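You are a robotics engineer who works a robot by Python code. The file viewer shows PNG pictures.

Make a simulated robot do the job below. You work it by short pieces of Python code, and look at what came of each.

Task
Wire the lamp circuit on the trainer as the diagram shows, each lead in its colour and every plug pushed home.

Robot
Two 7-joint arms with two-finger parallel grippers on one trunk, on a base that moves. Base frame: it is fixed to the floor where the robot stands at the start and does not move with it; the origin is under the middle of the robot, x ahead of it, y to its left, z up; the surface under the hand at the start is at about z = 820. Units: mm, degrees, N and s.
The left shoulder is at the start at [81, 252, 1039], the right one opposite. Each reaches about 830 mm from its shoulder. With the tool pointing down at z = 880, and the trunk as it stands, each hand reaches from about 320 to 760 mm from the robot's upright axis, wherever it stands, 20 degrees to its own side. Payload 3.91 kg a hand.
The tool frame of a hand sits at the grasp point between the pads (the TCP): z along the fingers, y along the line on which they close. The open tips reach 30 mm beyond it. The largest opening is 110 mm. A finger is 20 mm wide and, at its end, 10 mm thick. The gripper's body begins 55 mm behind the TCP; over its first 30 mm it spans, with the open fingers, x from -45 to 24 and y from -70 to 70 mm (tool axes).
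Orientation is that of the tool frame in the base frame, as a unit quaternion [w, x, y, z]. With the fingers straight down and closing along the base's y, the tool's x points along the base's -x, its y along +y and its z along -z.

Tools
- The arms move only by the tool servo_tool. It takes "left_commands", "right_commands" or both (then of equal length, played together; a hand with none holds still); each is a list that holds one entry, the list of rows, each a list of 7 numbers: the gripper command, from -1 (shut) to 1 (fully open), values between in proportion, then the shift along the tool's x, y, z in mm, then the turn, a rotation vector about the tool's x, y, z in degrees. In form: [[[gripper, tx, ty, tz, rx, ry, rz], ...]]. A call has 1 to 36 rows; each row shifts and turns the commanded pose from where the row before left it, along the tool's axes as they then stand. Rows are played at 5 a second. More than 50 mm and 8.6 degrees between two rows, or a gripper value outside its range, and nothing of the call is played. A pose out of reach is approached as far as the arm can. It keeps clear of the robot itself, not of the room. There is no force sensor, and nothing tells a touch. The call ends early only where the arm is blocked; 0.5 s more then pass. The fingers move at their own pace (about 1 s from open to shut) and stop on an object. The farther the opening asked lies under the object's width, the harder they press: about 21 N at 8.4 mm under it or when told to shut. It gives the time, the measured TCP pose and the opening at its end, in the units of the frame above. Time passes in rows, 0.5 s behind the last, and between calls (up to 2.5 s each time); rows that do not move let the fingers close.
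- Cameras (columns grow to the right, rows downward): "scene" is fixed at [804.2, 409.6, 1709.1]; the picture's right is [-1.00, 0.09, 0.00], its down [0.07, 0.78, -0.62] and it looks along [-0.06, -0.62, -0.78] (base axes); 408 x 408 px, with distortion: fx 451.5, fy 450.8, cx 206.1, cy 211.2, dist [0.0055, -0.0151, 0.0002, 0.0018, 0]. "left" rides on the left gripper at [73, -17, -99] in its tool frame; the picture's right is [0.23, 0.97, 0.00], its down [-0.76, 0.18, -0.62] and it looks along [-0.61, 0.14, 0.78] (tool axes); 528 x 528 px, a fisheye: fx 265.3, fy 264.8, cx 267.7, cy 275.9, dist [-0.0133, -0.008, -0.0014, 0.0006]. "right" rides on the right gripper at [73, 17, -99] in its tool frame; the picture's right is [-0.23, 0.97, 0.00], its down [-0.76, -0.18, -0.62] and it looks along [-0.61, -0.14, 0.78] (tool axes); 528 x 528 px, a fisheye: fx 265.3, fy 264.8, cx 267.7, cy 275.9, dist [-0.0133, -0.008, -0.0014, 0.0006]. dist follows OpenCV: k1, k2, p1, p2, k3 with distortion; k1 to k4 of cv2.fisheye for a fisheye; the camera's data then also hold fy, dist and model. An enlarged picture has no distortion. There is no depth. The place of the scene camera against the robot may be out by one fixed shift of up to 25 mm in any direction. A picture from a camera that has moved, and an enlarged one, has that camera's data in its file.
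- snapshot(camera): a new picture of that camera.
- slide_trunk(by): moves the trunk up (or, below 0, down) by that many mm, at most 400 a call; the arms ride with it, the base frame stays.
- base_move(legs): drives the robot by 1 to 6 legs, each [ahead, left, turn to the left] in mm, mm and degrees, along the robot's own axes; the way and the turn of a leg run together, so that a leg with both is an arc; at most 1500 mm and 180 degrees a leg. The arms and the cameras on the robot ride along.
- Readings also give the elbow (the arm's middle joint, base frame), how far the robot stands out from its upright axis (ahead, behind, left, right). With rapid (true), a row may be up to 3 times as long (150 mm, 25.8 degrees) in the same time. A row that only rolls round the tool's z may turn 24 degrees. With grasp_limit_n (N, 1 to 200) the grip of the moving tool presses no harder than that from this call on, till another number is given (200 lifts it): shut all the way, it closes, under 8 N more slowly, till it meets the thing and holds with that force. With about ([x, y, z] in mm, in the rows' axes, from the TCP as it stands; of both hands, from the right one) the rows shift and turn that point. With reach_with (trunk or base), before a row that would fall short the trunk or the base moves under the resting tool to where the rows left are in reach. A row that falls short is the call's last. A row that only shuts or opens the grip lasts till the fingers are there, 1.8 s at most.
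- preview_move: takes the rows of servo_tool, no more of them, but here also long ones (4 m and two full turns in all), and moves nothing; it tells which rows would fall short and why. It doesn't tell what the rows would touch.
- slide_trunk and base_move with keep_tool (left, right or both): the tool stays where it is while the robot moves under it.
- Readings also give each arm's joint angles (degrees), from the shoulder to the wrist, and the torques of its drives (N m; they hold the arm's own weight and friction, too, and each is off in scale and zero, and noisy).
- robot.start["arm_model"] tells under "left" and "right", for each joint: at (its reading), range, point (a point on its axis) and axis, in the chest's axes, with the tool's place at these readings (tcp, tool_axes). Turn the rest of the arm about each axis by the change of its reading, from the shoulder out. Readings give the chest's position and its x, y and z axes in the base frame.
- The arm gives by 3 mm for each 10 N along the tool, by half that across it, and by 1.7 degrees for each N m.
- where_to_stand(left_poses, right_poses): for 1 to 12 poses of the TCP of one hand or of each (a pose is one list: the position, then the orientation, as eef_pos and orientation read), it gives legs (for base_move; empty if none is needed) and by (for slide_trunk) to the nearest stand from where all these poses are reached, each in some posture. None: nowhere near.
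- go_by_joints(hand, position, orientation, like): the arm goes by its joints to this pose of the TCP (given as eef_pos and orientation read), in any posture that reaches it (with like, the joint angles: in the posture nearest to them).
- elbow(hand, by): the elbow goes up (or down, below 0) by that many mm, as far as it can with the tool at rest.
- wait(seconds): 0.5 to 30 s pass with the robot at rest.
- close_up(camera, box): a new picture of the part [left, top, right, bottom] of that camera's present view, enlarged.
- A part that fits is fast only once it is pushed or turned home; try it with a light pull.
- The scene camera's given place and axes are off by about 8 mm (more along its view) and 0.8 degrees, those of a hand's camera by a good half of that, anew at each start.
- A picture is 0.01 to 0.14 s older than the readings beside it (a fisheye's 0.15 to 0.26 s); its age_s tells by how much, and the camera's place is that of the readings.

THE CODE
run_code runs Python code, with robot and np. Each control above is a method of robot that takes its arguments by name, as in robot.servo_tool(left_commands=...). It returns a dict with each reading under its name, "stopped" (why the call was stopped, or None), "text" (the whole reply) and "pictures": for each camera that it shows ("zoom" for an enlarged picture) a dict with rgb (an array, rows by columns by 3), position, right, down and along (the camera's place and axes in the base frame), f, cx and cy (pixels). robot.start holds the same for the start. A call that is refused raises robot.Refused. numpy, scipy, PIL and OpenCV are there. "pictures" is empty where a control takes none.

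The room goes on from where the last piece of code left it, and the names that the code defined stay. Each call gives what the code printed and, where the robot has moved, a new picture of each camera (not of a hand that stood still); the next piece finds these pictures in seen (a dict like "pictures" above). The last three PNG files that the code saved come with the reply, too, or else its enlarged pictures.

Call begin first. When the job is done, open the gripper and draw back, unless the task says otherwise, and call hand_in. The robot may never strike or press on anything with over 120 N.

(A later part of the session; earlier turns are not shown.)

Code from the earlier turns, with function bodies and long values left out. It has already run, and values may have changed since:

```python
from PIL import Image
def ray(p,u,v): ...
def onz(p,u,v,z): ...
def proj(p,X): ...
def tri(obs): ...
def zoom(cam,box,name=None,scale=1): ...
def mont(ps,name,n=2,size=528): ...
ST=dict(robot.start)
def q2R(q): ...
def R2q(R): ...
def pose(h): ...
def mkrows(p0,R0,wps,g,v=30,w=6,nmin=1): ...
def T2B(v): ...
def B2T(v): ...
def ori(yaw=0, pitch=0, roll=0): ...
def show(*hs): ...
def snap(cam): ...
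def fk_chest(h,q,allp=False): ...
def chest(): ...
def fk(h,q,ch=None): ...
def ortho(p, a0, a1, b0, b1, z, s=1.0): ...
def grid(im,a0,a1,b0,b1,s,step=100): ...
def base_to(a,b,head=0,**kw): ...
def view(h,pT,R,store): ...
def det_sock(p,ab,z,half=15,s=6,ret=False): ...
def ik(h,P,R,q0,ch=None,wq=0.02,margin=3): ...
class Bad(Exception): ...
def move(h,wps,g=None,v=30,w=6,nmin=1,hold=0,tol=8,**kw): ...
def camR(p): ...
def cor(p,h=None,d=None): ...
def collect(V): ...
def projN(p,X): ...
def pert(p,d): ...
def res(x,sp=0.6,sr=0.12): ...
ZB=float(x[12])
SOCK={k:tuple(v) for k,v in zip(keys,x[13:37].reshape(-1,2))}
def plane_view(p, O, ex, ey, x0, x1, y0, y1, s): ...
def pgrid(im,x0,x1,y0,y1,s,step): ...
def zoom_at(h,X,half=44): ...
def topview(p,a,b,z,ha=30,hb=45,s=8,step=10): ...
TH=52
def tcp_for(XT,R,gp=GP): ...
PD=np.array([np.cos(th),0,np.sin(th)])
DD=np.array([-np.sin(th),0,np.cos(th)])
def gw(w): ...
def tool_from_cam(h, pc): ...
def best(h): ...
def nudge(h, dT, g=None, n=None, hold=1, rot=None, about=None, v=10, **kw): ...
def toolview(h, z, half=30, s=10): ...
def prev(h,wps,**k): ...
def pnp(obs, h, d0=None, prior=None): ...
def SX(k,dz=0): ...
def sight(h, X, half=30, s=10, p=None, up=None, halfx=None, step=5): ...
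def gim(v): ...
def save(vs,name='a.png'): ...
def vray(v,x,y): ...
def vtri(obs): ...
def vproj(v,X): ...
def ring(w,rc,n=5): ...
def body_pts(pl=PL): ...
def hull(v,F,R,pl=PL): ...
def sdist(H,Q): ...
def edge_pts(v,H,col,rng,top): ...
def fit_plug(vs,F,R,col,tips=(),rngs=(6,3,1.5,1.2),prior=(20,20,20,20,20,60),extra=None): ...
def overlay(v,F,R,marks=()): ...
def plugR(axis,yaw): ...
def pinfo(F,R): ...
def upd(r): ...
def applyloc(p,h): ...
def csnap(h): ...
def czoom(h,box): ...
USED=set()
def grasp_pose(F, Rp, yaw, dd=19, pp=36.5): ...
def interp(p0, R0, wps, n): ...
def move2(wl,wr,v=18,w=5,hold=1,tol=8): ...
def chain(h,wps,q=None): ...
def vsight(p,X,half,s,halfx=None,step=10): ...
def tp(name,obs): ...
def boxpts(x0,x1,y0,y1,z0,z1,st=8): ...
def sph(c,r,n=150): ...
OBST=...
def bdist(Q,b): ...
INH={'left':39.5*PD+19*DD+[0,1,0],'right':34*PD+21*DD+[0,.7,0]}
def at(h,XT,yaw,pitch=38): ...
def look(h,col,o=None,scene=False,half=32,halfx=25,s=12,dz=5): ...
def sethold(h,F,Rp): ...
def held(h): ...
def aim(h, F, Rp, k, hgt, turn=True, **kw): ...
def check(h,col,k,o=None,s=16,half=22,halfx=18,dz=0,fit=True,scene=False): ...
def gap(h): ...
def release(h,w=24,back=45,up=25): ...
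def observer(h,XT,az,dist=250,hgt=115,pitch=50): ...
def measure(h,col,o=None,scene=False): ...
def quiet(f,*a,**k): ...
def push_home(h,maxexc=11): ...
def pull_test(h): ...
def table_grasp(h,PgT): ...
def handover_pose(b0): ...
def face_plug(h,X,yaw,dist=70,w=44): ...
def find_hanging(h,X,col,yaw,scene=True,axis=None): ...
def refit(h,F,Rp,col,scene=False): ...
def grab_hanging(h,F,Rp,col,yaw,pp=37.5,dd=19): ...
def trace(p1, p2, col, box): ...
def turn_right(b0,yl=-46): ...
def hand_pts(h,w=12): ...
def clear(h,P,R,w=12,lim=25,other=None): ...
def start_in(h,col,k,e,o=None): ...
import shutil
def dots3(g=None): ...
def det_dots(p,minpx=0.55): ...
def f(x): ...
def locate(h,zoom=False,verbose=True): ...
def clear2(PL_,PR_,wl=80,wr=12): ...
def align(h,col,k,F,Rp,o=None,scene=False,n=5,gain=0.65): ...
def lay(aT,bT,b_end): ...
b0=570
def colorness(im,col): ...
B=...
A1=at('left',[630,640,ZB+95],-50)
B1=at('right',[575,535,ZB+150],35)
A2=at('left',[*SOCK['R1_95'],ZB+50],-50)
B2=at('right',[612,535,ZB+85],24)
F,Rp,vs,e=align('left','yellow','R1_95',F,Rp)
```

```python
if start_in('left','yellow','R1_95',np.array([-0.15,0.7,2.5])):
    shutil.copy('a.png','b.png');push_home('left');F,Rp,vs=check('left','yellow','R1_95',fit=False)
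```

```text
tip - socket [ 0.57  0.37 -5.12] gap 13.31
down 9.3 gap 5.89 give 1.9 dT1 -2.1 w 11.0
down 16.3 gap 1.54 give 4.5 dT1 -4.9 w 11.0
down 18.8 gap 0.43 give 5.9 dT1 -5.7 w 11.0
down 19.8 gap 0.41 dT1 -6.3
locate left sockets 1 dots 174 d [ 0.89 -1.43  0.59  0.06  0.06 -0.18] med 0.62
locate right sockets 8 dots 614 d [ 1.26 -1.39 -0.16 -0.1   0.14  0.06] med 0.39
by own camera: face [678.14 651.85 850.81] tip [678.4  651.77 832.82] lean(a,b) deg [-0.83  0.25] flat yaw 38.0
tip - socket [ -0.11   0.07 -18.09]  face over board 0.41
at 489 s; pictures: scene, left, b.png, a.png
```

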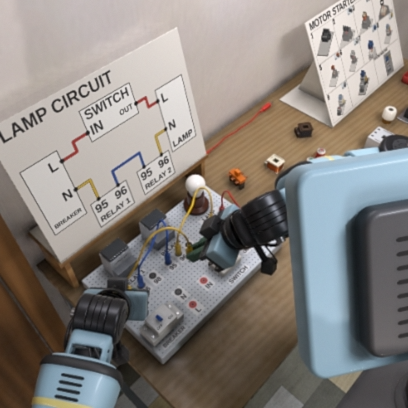

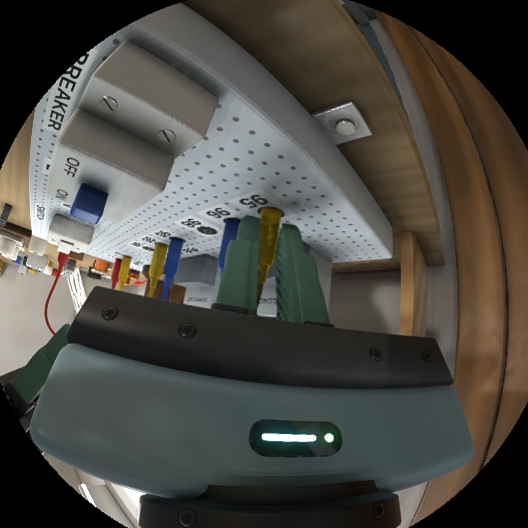

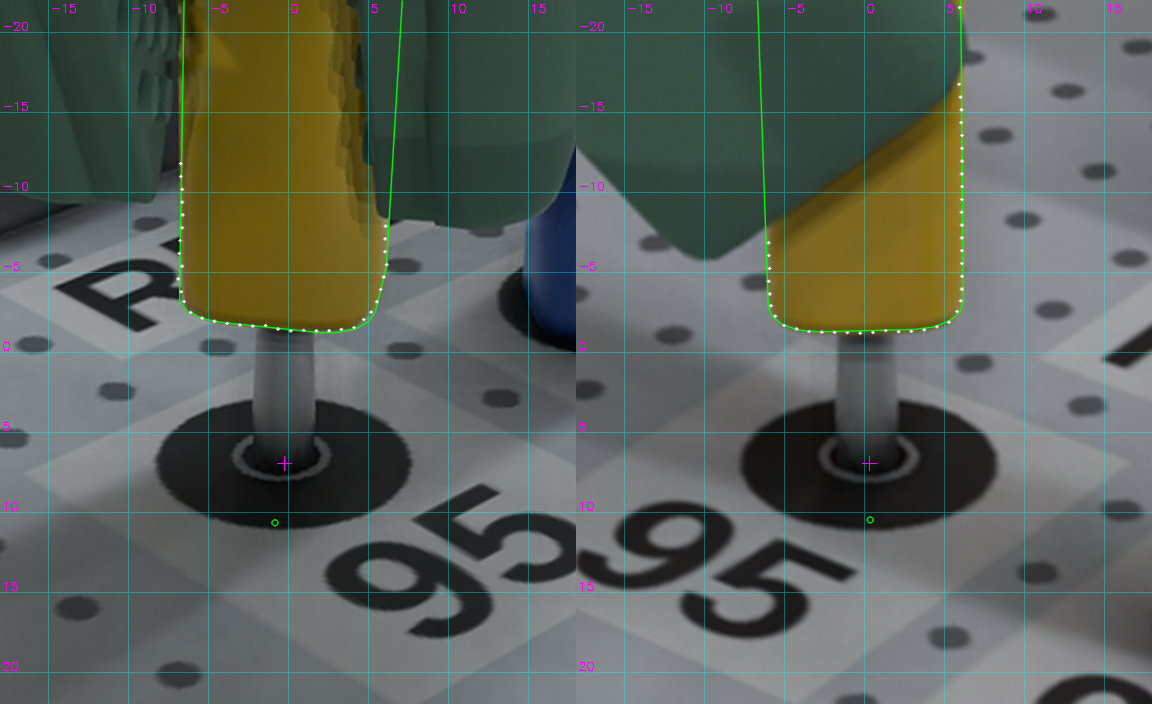

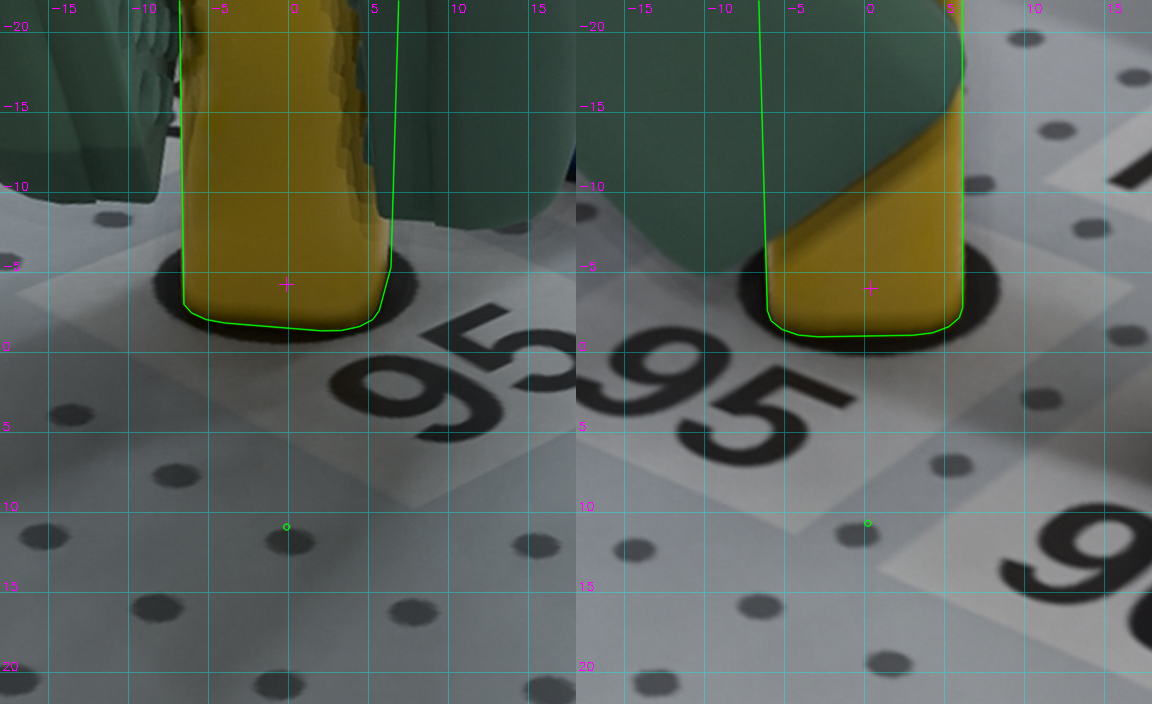

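```python
assert pull_test('left')
release('left',w=19,back=50,up=35);USED.add('R1_95')
Ob=observer('left',[*SOCK['N'],ZB],-84,280,135,48);Bf=at('right',[*SOCK['N'],ZB],30);B2=at('right',[*SOCK['N'],ZB+45],30)
print(B2T(Ob[0]),clear('left',*Ob,w=56),clear2(Ob,B2,56),clear('right',*Bf,w=22,lim=30));chain('left',[Ob]);chain('right',[B2,Bf])
move('left',[(T2B([625,715,965]),ori(-60,42)),Ob],v=14,w=5);nudge('left',[0,0,0],g=gw(56),hold=1)
move('right',B2,v=10,w=4,hold=2);show()
F,Rp,vs=measure('right','yellow')
```

```text
unloaded dT1 -0.4 gap 0.40
pull 1.2 dT1 0.8 gap 0.38
pull 2.4 dT1 1.6 gap 0.37
pull 3.6 dT1 3.4 gap 0.38
[610.64 735.72 973.56] [] 88 ['fing-board 6', 'fing-breaker 14']
left [111  46 -61  90 113 -74 -42] 0.0 0.0
right [ 124   24  -84  106 -118   73 -125] 0.0 0.0
right [ 120   24  -87  107 -123   70 -123] 0.0 0.0
left pT [610.95 735.92 972.3 ] z [ 0.07 -0.74 -0.67] x [-0.07  0.67 -0.74] w 55.9 q [114  47 -66  90 116 -71 -44] elb [ 356. 1049. 1015.]
right pT [592.87 566.09 933.1 ] z [ 0.53  0.31 -0.79] x [-0.68 -0.39 -0.62] w 10.9 q [ 124   24  -84  106 -118   72 -125] elb [ 417.  207. 1050.]
t 502.3 baseT [ 23.98 570.62] -0.5 trunk [-304.0, 210.0] out [637.0, 315.0, 556.0, 420.0] chestT [  89.16  571.28 1054.2 ]
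locate right sockets 6 dots 435 d [ 1.74 -0.25 -0.34 -0.11  0.15  0.12] med 0.54
locate left sockets 1 dots 381 d [ 1.15 -1.66  0.34  0.12  0.14 -0.17] med 0.21
fit: pts [47, 80] med [0.08, 0.04]
face [614.   578.66 894.25] tip [613.89 578.77 876.25] lean(a,b) deg [ 0.33 -0.36] flat yaw 24.1
in hand p,d,y 38.02968311446261 23.12763268738983 0.31561817421475163 axis d,y deg 0.21178544492184784 -0.3945858222351378
at 502 s; pictures: scene, right, left, a.png
```

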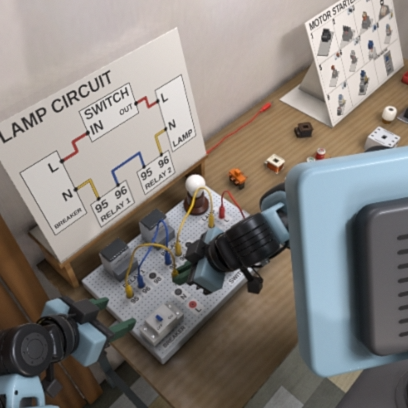

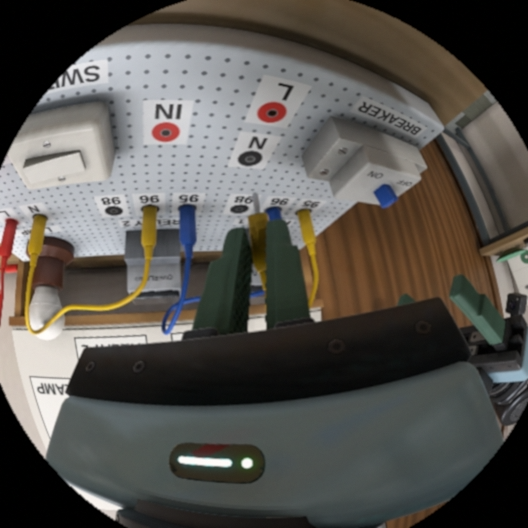

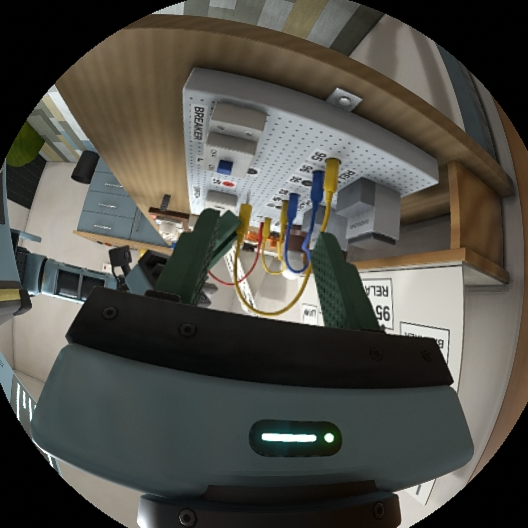

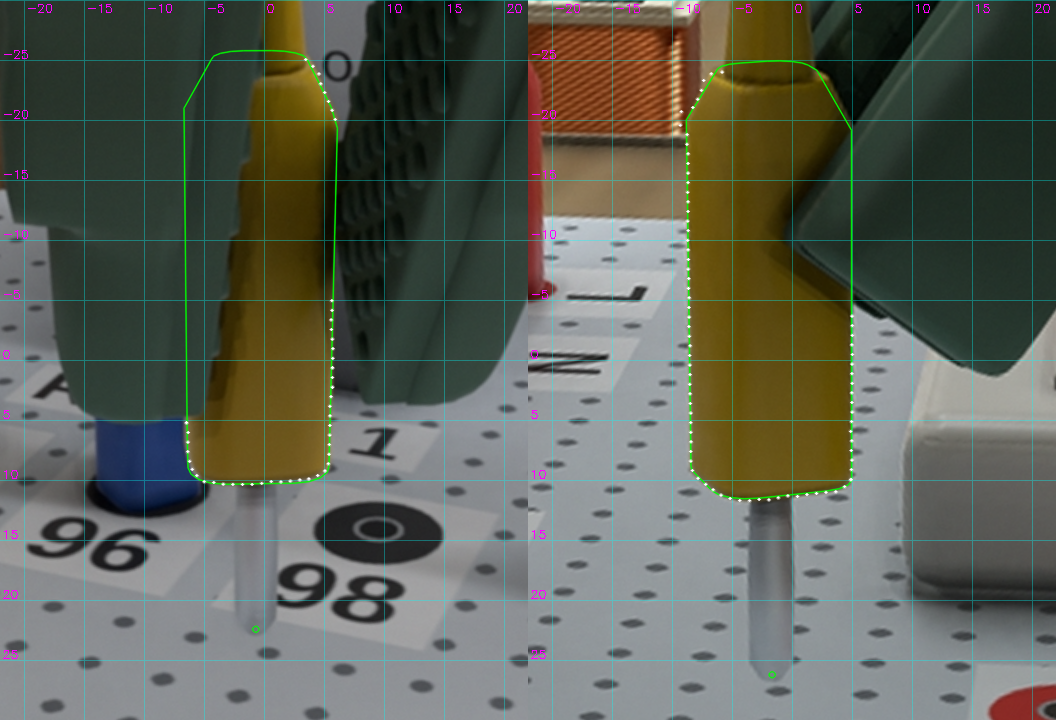

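```python
F,Rp,vs,e=align('right','yellow','N',F,Rp);shutil.copy('a.png','b.png')
ok=np.hypot(*e[:2])<0.9 and e[2]<4.6 and start_in('right','yellow','N',e);print(ok)
```

```text
aim [ -3.8   -1.43 -19.34] [-0.36 -0.33  0.  ]
0 two views [-0.37 -1.28  7.25] own [-0.19 -0.58  6.99] lean [-0.06 -0.05] [-0.45  0.97] [43, 58]
1 two views [-0.86 -1.5   2.93] own [-0.92 -1.15  2.8 ] lean [-0.03 -0.05] [-0.33  0.47] [43, 59]
2 two views [0.51 0.03 1.64] own [0.34 0.36 1.55] lean [-0.03 -0.05] [-0.33  0.42] [43, 59]
tip - socket [ 0.17  0.03 -5.07] gap 13.29
True
at 507 s; pictures: scene, right, b.png, a.png
```

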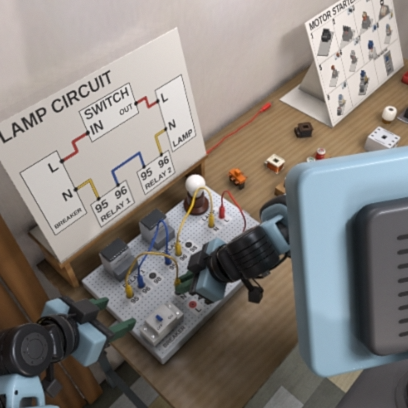

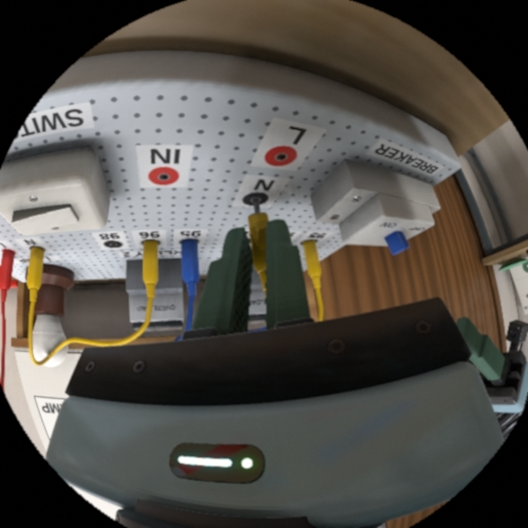

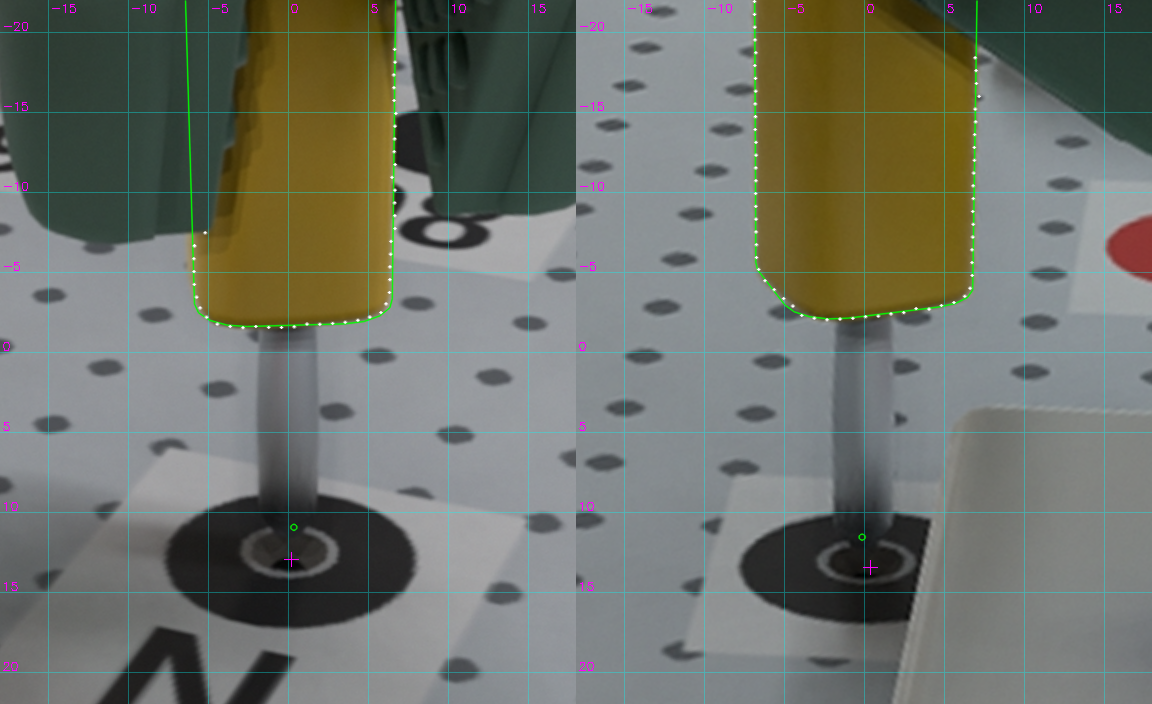

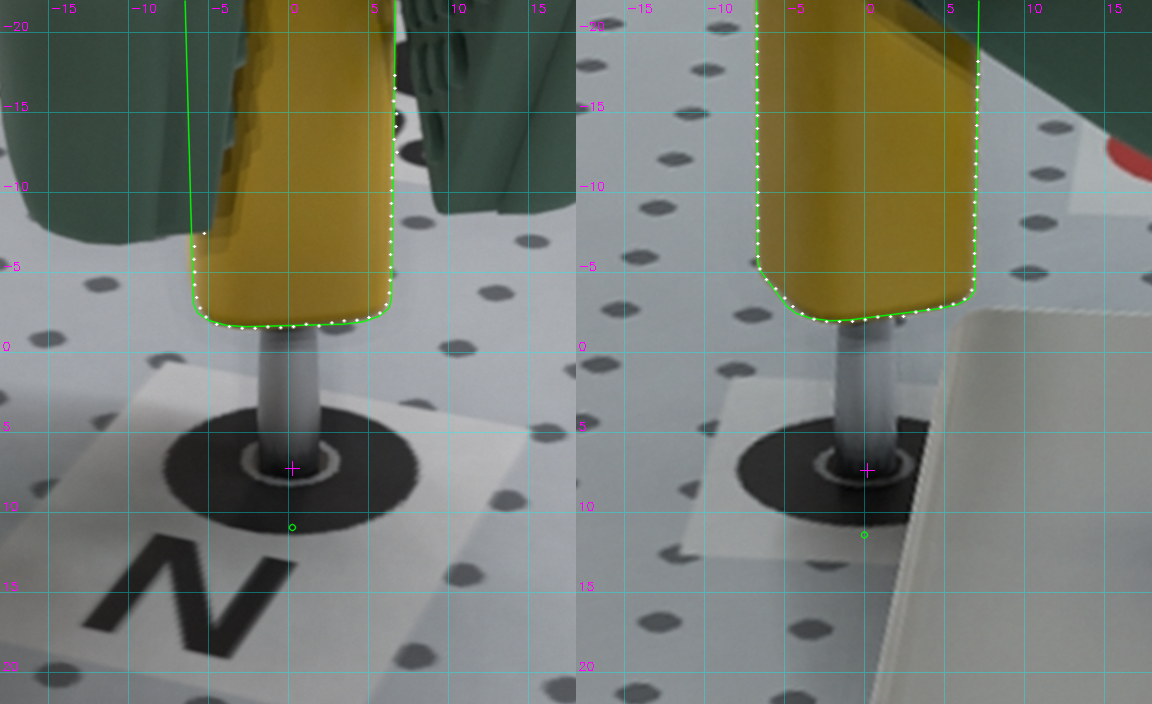

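```python
push_home('right');F,Rp,vs=check('right','yellow','N',fit=False)
```

```text
down 9.3 gap 6.51 give 2.5 dT1 -1.8 w 10.9
down 16.3 gap 4.34 give 7.3 dT1 -5.1 w 10.9
down 18.8 gap 0.05 give 5.6 dT1 -4.2 w 10.9
down 19.8 gap 0.01 dT1 -5.7
locate right sockets 3 dots 231 d [ 1.97 -1.67  0.24 -0.1   0.24  0.04] med 0.49
locate left sockets 0 dots 378 d [ 0.06 -1.84 -0.64  0.02  0.09 -0.3 ] med 0.21
by own camera: face [610.21 577.62 850.41] tip [610.37 577.65 832.42] lean(a,b) deg [-0.52 -0.11] flat yaw 24.1
tip - socket [  0.28   0.31 -18.49]  face over board 0.01
at 511 s; pictures: scene, right, a.png
```

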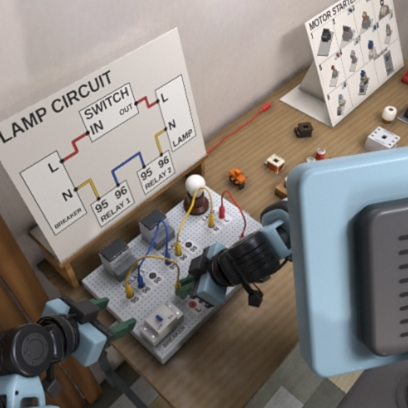

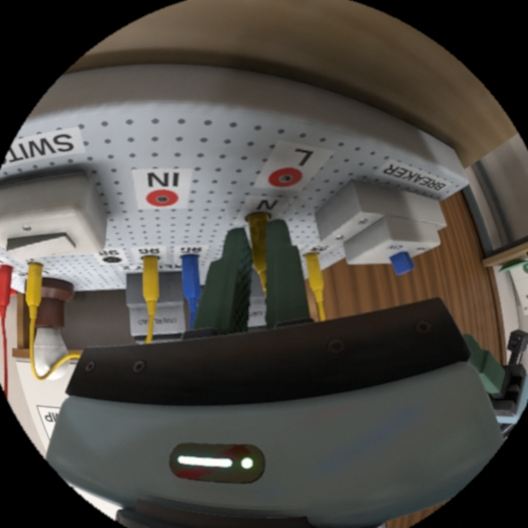

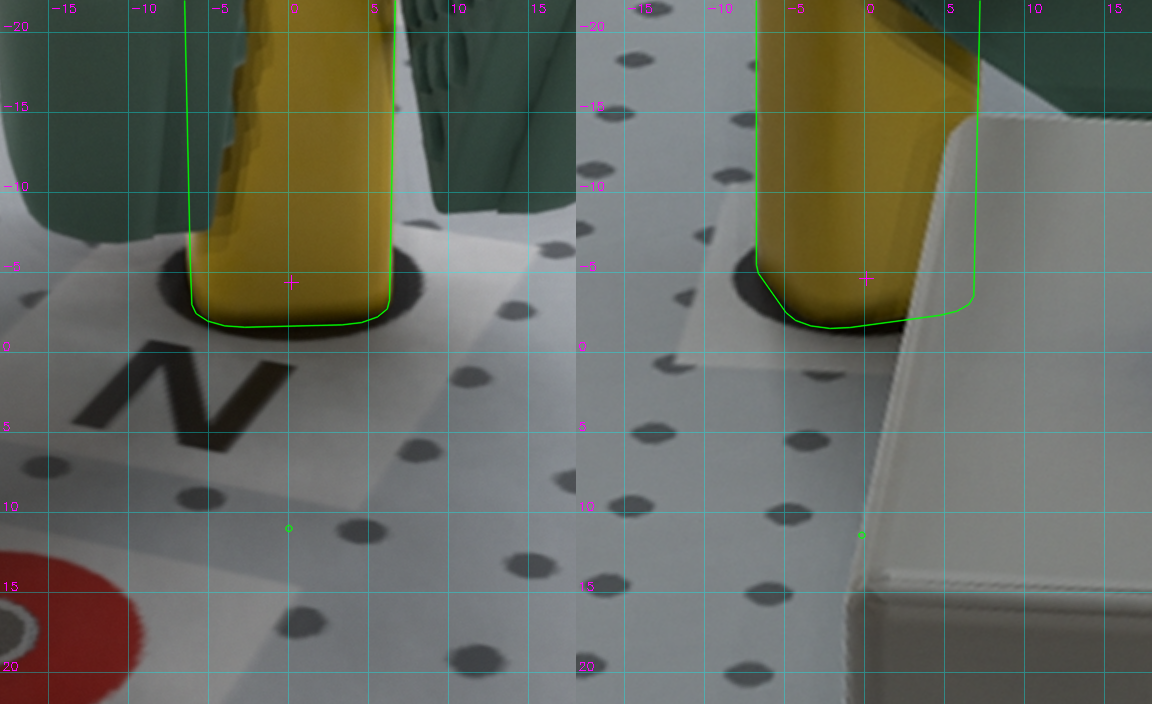

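```python
assert pull_test('right')
release('right',w=22,back=50);USED.add('N')
OBST.update(yarch=(604,685,572,660,884,1010))
move2([(T2B([560,780,1020]),ori(-70,40)),(T2B([420,860,1090]),ori(-35,30))],[(T2B([490,500,1010]),ori(20,35)),(T2B([420,340,1100]),ori(0,25))],v=20)
zoom('scene',[110,160,270,320],'a.png',2)
base_to(130,430)
move('right',[(T2B([640,190,1060]),ori(0,25)),(T2B([800,205,950]),ori(0,28))],g=gw(24),v=20,hold=2);show()
pa=csnap('right');Image.fromarray(topview(czoom('right',[200,120,400,320]),860,230,826,ha=70,hb=100,s=6,step=10)).save('b.png')
```

```text
unloaded dT1 -0.9 gap 0.03
pull 1.2 dT1 1.0 gap 0.01
pull 2.4 dT1 3.9 gap -0.01
left pT [ 527.03  722.67 1092.9 ] z [ 0.41 -0.29 -0.87] x [-0.71  0.5  -0.5 ] w 55.9 q [141  75 -61 129 111 -94  26] elb [ 320.  998. 1087.]
right pT [800.97 202.71 947.7 ] z [ 0.47  0.   -0.88] x [-0.88  0.01 -0.47] w 24.2 q [ 127   38  -82   86 -108   81 -132] elb [ 489.   -3. 1059.]
t 528.0 baseT [135.32 432.29] -0.6 trunk [-303.0, 212.0] out [693.0, 316.0, 639.0, 507.0] chestT [ 196.42  435.14 1051.  ]
at 528 s; pictures: scene, right, left, a.png, b.png
```

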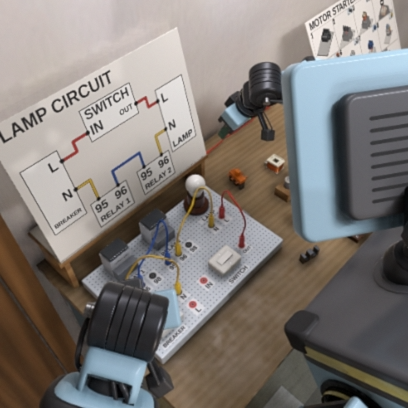

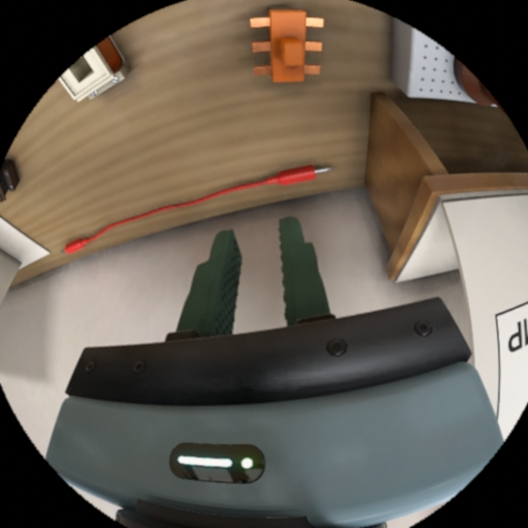

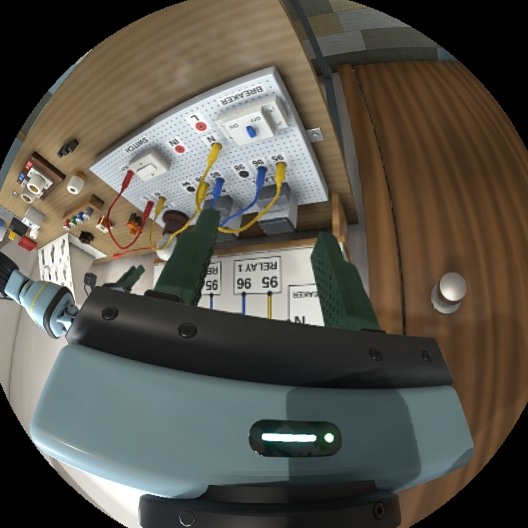

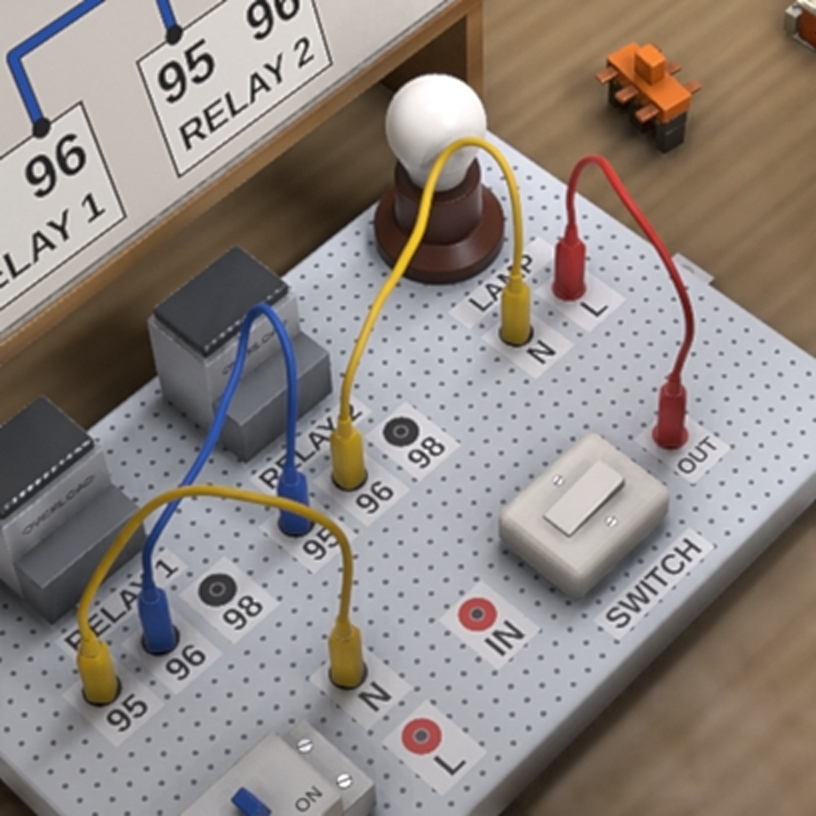

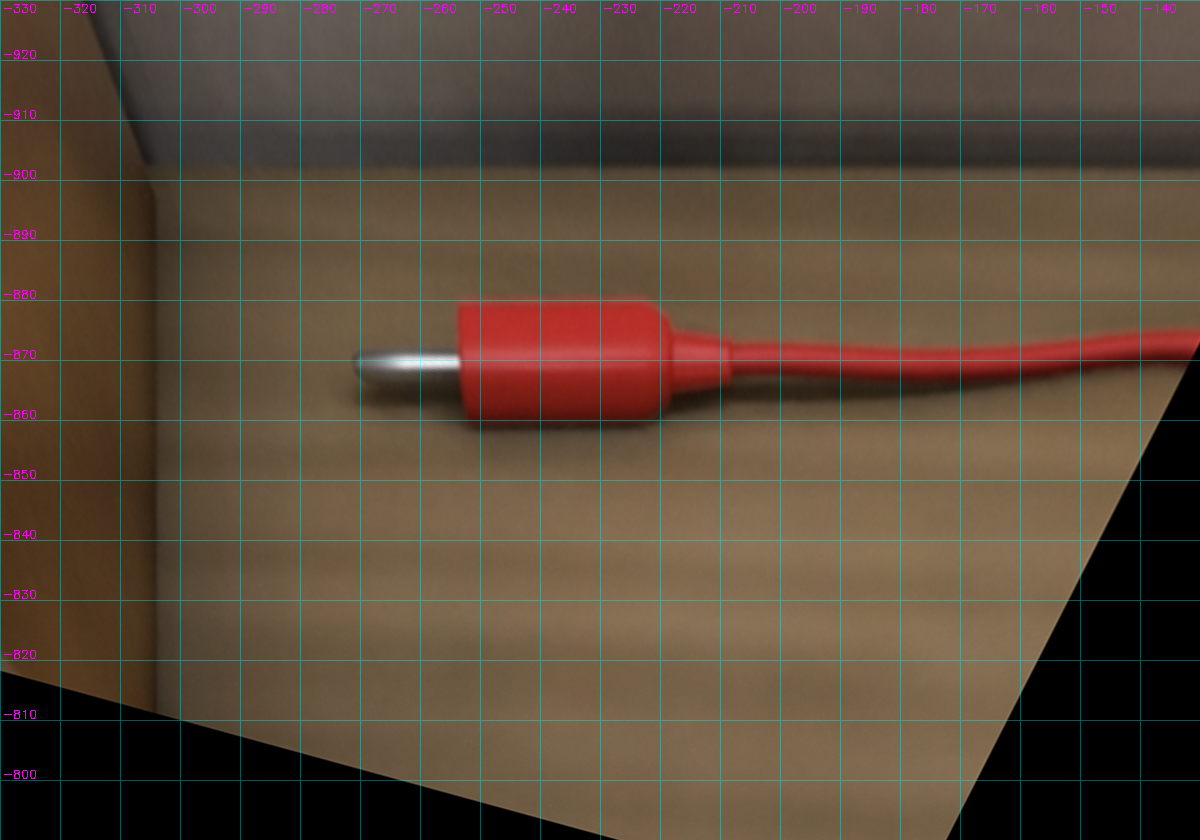

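```python
for z in (915,926,935): print(z,B2T(onz(pa,424,176,z)),B2T(onz(pa,388,280,z)))
OBST['diagram']=(780,910,297,710,820,1230);OBST['wall']=(909,1000,-900,1500,0,2000)
Rh=ori(0,28)
for PT in ([877,213,855.5],[812,213,855.5]): print(clear('right',T2B(PT),Rh,24));chain('right',[(T2B(PT),Rh)])
move('right',[(T2B([860,210,915]),Rh),(T2B([873,211,885]),Rh)],v=10,hold=2);print(B2T(best('right')[0]));show('right')
```

```text
915 [794.07 301.41 915.  ] [951.09 310.97 915.  ]
926 [781.3  291.97 926.  ] [918.85 300.35 926.  ]
935 [770.85 284.24 935.  ] [892.48 291.65 935.  ]
['fing-table 3', 'fing-wall 8', 'body-diagram 14', 'body-wall 19', 'cam-orange 22', 'wrist-diagram 9']
right [ 120   26  -85   63 -112   68 -141] 0.0 0.0
['fing-table 3', 'fing-orange 14', 'body-diagram 14', 'body-orange 19']
right [ 119   37  -86   85 -115   72 -129] 0.0 0.0
[870.99 213.37 888.02]
right pT [871.43 213.55 889.3 ] z [ 0.47  0.   -0.88] x [-0.88 -0.01 -0.47] w 24.2 q [ 122   28  -84   65 -110   72 -141] elb [ 517.   51. 1036.]
t 530.7 baseT [135.32 432.29] -0.6 trunk [-303.0, 212.0] out [764.0, 316.0, 639.0, 450.0] chestT [ 196.48  435.21 1051.  ]
at 531 s; pictures: scene, right
```

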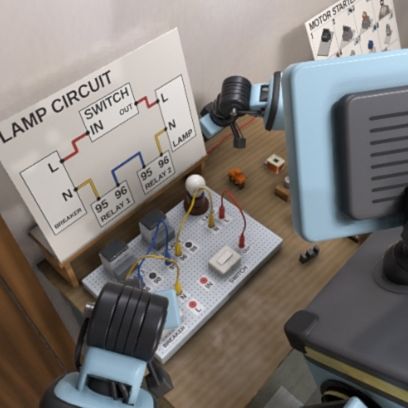

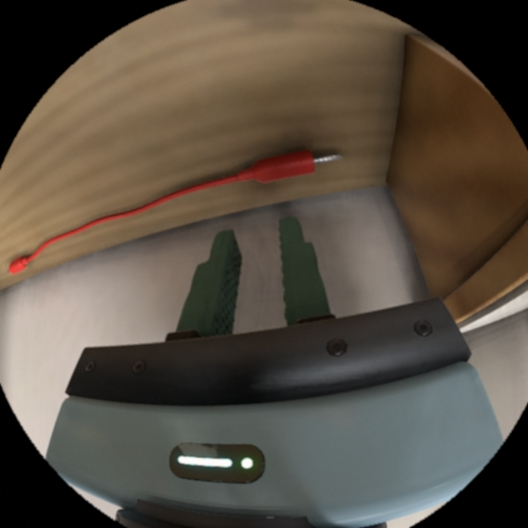

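```python
P,R=best('right');nudge('right',np.array([877.5,211,866])-B2T(P),v=8,hold=2);P,R=best('right');print(B2T(P))
nudge('right',np.array([877.5,211,855.5])-B2T(P),v=4,hold=2);P,R=best('right');print(B2T(P),ST['right_joint torques'])
z=czoom('right',[210,140,350,280]);Image.fromarray(z['rgb'][::-1,::-1]).save('a.png')
```

```text
[877.61 210.99 865.88]
[878.68 210.22 855.47] [23.22, -0.74, 6.77, 1.28, -0.24, -0.27, -0.11]
at 533 s; pictures: scene, right, a.png
```

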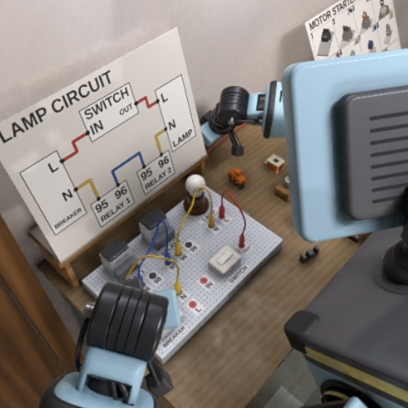

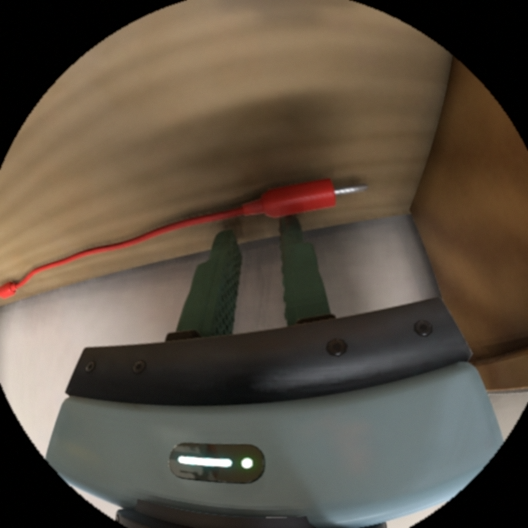

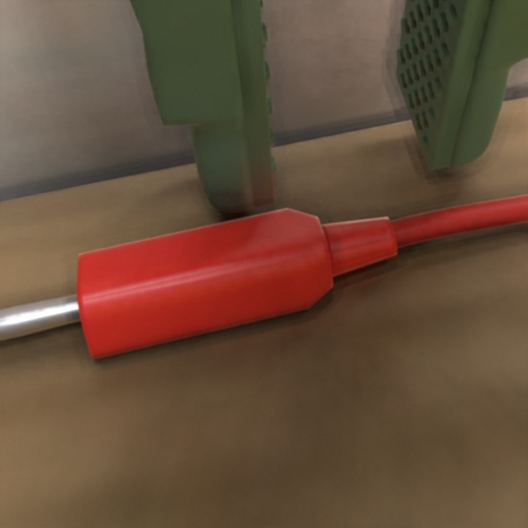

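```python
nudge('right',[-6,3,0],v=3,hold=1)
nudge('right',[-30,0,0],v=4,hold=1);z1=czoom('right',[200,130,380,310])
nudge('right',[-30,0,0],v=4,hold=2);z2=czoom('right',[200,130,380,310]);print(B2T(best('right')[0]))
Image.fromarray(np.hstack([topview(z1,845,230,826,ha=40,hb=60,s=6),topview(z2,815,230,826,ha=40,hb=60,s=6)])).save('a.png')
```

```text
[812.16 212.24 854.94]
at 539 s; pictures: scene, right, a.png
```

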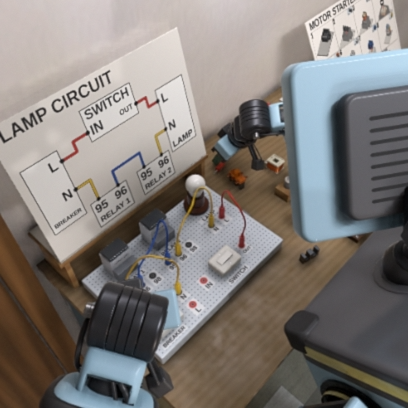

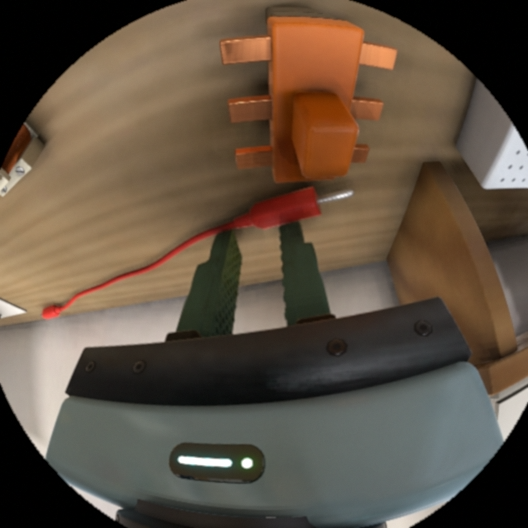

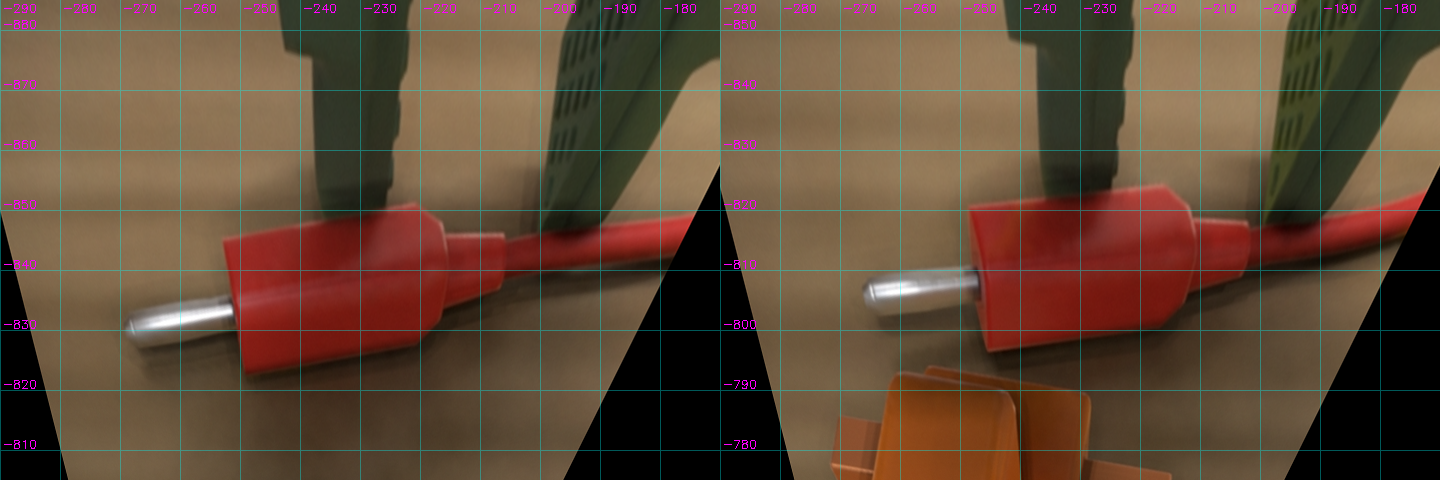

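```python
nudge('right',[8,-2,2],v=4,hold=0);nudge('right',[-10,-10,60],v=10,hold=1)
Rg=ori(93,TH,180);Pg=T2B([809,247,826])-Rg@(36.5*PD+22*DD);print(B2T(Pg),clear('right',Pg,Rg,24))
wps=[(T2B([770,180,1000]),ori(0,20)),(T2B([765,185,990]),ori(90,20,130)),(Pg+[0,0,110]+T2B([-15,0,0]),Rg),(Pg+[0,0,42],Rg)];chain('right',wps+[(Pg,Rg)])
move('right',wps,g=gw(24),v=20,w=6,hold=2);show('right')
za=zoom_at('right',T2B([800,240,826]),75)
Image.fromarray(topview(za,795,235,826,ha=45,hb=50,s=8)).save('a.png');print(B2T(best('right')[0]),B2T(tool_from_cam('right',csnap('right'))[0]))
```

```text
[810.91 210.55 848.  ] ['fing-table 1', 'fing-orange 5', 'body-wall 23', 'body-coil 15', 'wrist-wall 16']
right [ 132   40  -79   85  -99   93 -136] 0.0 0.0
right [ 128   36  -73   65  -77   99 -107] 0.0 0.0
right [117  33 -66  50 -57  90 -74] 0.0 0.0
right [113  29 -67  41 -58  88 -83] 0.0 0.0
right [109  28 -67  38 -59  86 -87] 0.0 0.0
right pT [810.31 210.99 891.4 ] z [-0.03  0.78 -0.62] x [-0.03  0.62  0.78] w 24.2 q [112  29 -65  42 -60  88 -82] elb [508.  39. 994.]
t 548.7 baseT [135.32 432.29] -0.6 trunk [-303.0, 212.0] out [740.0, 315.0, 639.0, 465.0] chestT [ 195.89  435.75 1052.6 ]
[809.66 211.98 890.17] [809.13 212.8  889.17]
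at 549 s; pictures: scene, right, a.png
```

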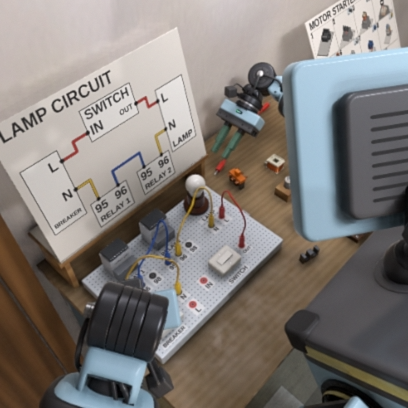

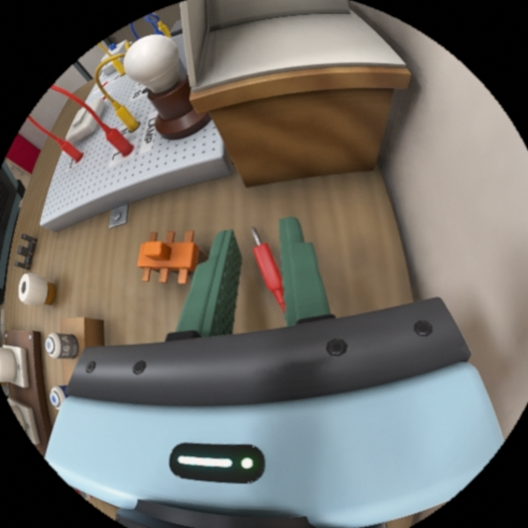

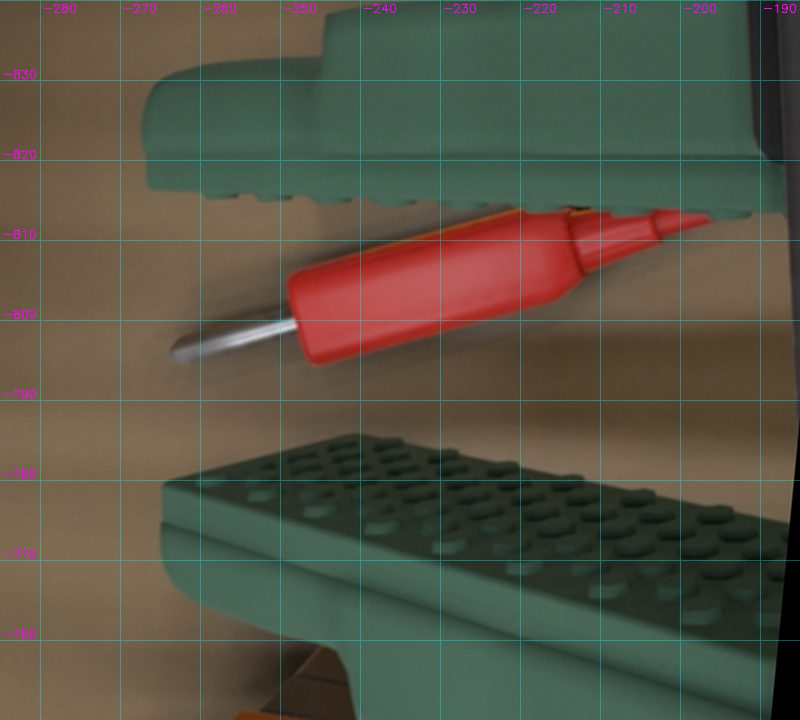

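```python
p=csnap('right');print('orange far end',B2T(onz(p,198,250,850)),B2T(onz(p,196,275,825)))
Rg=ori(96,TH,180);Pg=T2B([805.8,227.6,826])-Rg@(18.3*PD+22.4*DD);print(B2T(Pg),clear('right',Pg,Rg,27))
move('right',(Pg+[0,0,30],Rg),g=gw(27),v=8,hold=3)
table_grasp('right',B2T(Pg))
```

```text
orange far end [760.86 242.84 850.  ] [747.33 232.56 825.  ]
[807.71 209.4  848.4 ] ['fing-table 1', 'fing-orange 3', 'body-wall 21', 'body-coil 14', 'wrist-wall 11']
[808.46 209.56 857.8 ]
[807.57 209.48 847.56]
width 11.3
right pT [809.67 211.03 891.9 ] z [-0.09  0.79 -0.61] x [-0.06  0.61  0.79] w 11.3 q [113  26 -65  35 -60  93 -87] elb [ 518.   59. 1001.]
t 554.9 baseT [135.32 432.29] -0.6 trunk [-303.0, 212.0] out [746.0, 315.0, 639.0, 459.0] chestT [ 196.03  435.76 1052.6 ]
at 556 s; pictures: scene, right, a.png
```

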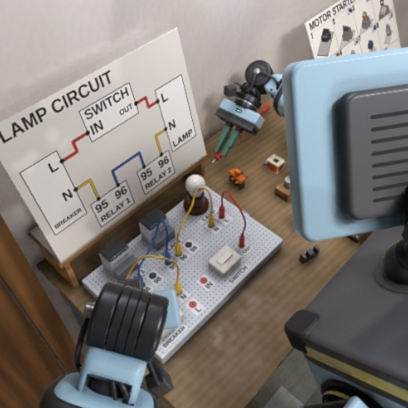

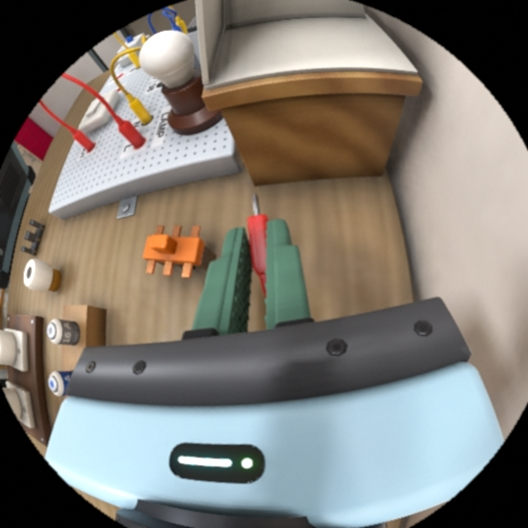

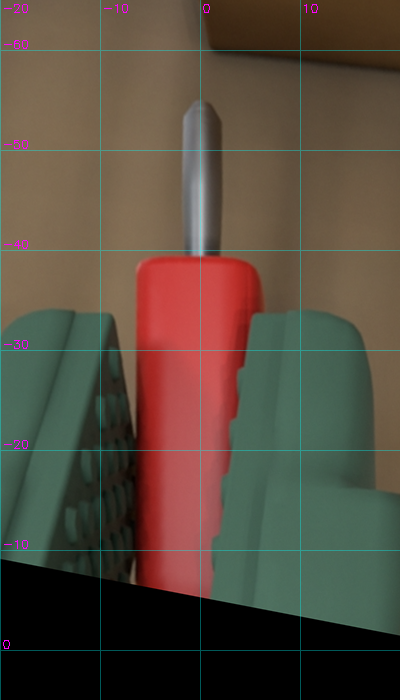

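```python
wps=[(T2B([812,190,1000]),ori(85,55,180)),(T2B([818,140,1120]),ori(75,68,180)),(T2B([810,130,1240]),ori(60,82,180))]
move('right',wps,v=15,w=4,hold=3)
z1=zoom('scene',[190,0,350,160])
move('right',(T2B([600,220,1245]),ori(55,85,180)),v=15,w=4,hold=1)
base_to(-5,440);show()
b0=560;base_to(-5,b0);show()
Hr,Hl=handover_pose(b0);Hr=(Hr[0]+T2B([-15,0,0]),Hr[1]);Hl=(Hl[0]+T2B([-20,0,0]),Hl[1])
move('right',Hr,v=15,hold=1)
X=Hr[0]+T2B([-17,-27,-273])
move('left',Hl,g=gw(44),v=20,hold=1)
face_plug('left',X,-45);upd(robot.wait(seconds=5))
out=find_hanging('left',X,'red',-42)
```

```text
left pT [ 387.69  732.01 1090.7 ] z [ 0.41 -0.29 -0.87] x [-0.71  0.5  -0.5 ] w 55.9 q [141  75 -62 129 111 -93  26] elb [ 176. 1007. 1089.]
right pT [ 456.63  227.22 1244.9 ] z [ 0.58  0.81 -0.08] x [0.05 0.07 1.  ] w 11.3 q [131  72 -54 120 -66  40   3] elb [ 194. -118. 1073.]
t 570.2 baseT [ -9.24 443.76] -0.4 trunk [-303.0, 211.0] out [496.0, 316.0, 639.0, 635.0] chestT [  55.21  443.46 1052.4 ]
left pT [ 392.26  842.   1092.  ] z [ 0.41 -0.28 -0.87] x [-0.71  0.5  -0.5 ] w 55.9 q [141  75 -62 129 111 -93  26] elb [ 184. 1123. 1089.]
right pT [ 460.29  338.3  1245.3 ] z [ 0.57  0.81 -0.08] x [0.05 0.07 1.  ] w 11.3 q [131  72 -54 120 -66  40   3] elb [ 196.   -8. 1072.]
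t 572.1 baseT [ -4.64 557.37] -0.6 trunk [-303.0, 211.0] out [497.0, 315.0, 638.0, 636.0] chestT [  59.97  555.3  1053.  ]
left pT [410.48 628.19 989.4 ] z [ 0.43 -0.44 -0.79] x [-0.55  0.56 -0.62] w 44.0 q [128  43 -72 139  78 -78  53] elb [ 342. 1013. 1069.]
t 581.2 baseT [ -4.66 557.79] -0.6 trunk [-300.0, 214.0] out [525.0, 315.0, 529.0, 468.0] chestT [  61.56  556.16 1050.3 ]
locate left sockets 4 dots 191 d [-0.06 -0.68  0.19  0.02  0.18 -0.21] med 0.08
centre [471.29 571.4  962.25] [0.08 0.08]
score 122 [105, 51]
face [474.26 569.06 944.54] tip [474.64 568.75 926.55] lean(a,b) deg [-1.2   0.97] flat yaw -19.8
at 586 s; pictures: scene, right, left, a.png
```

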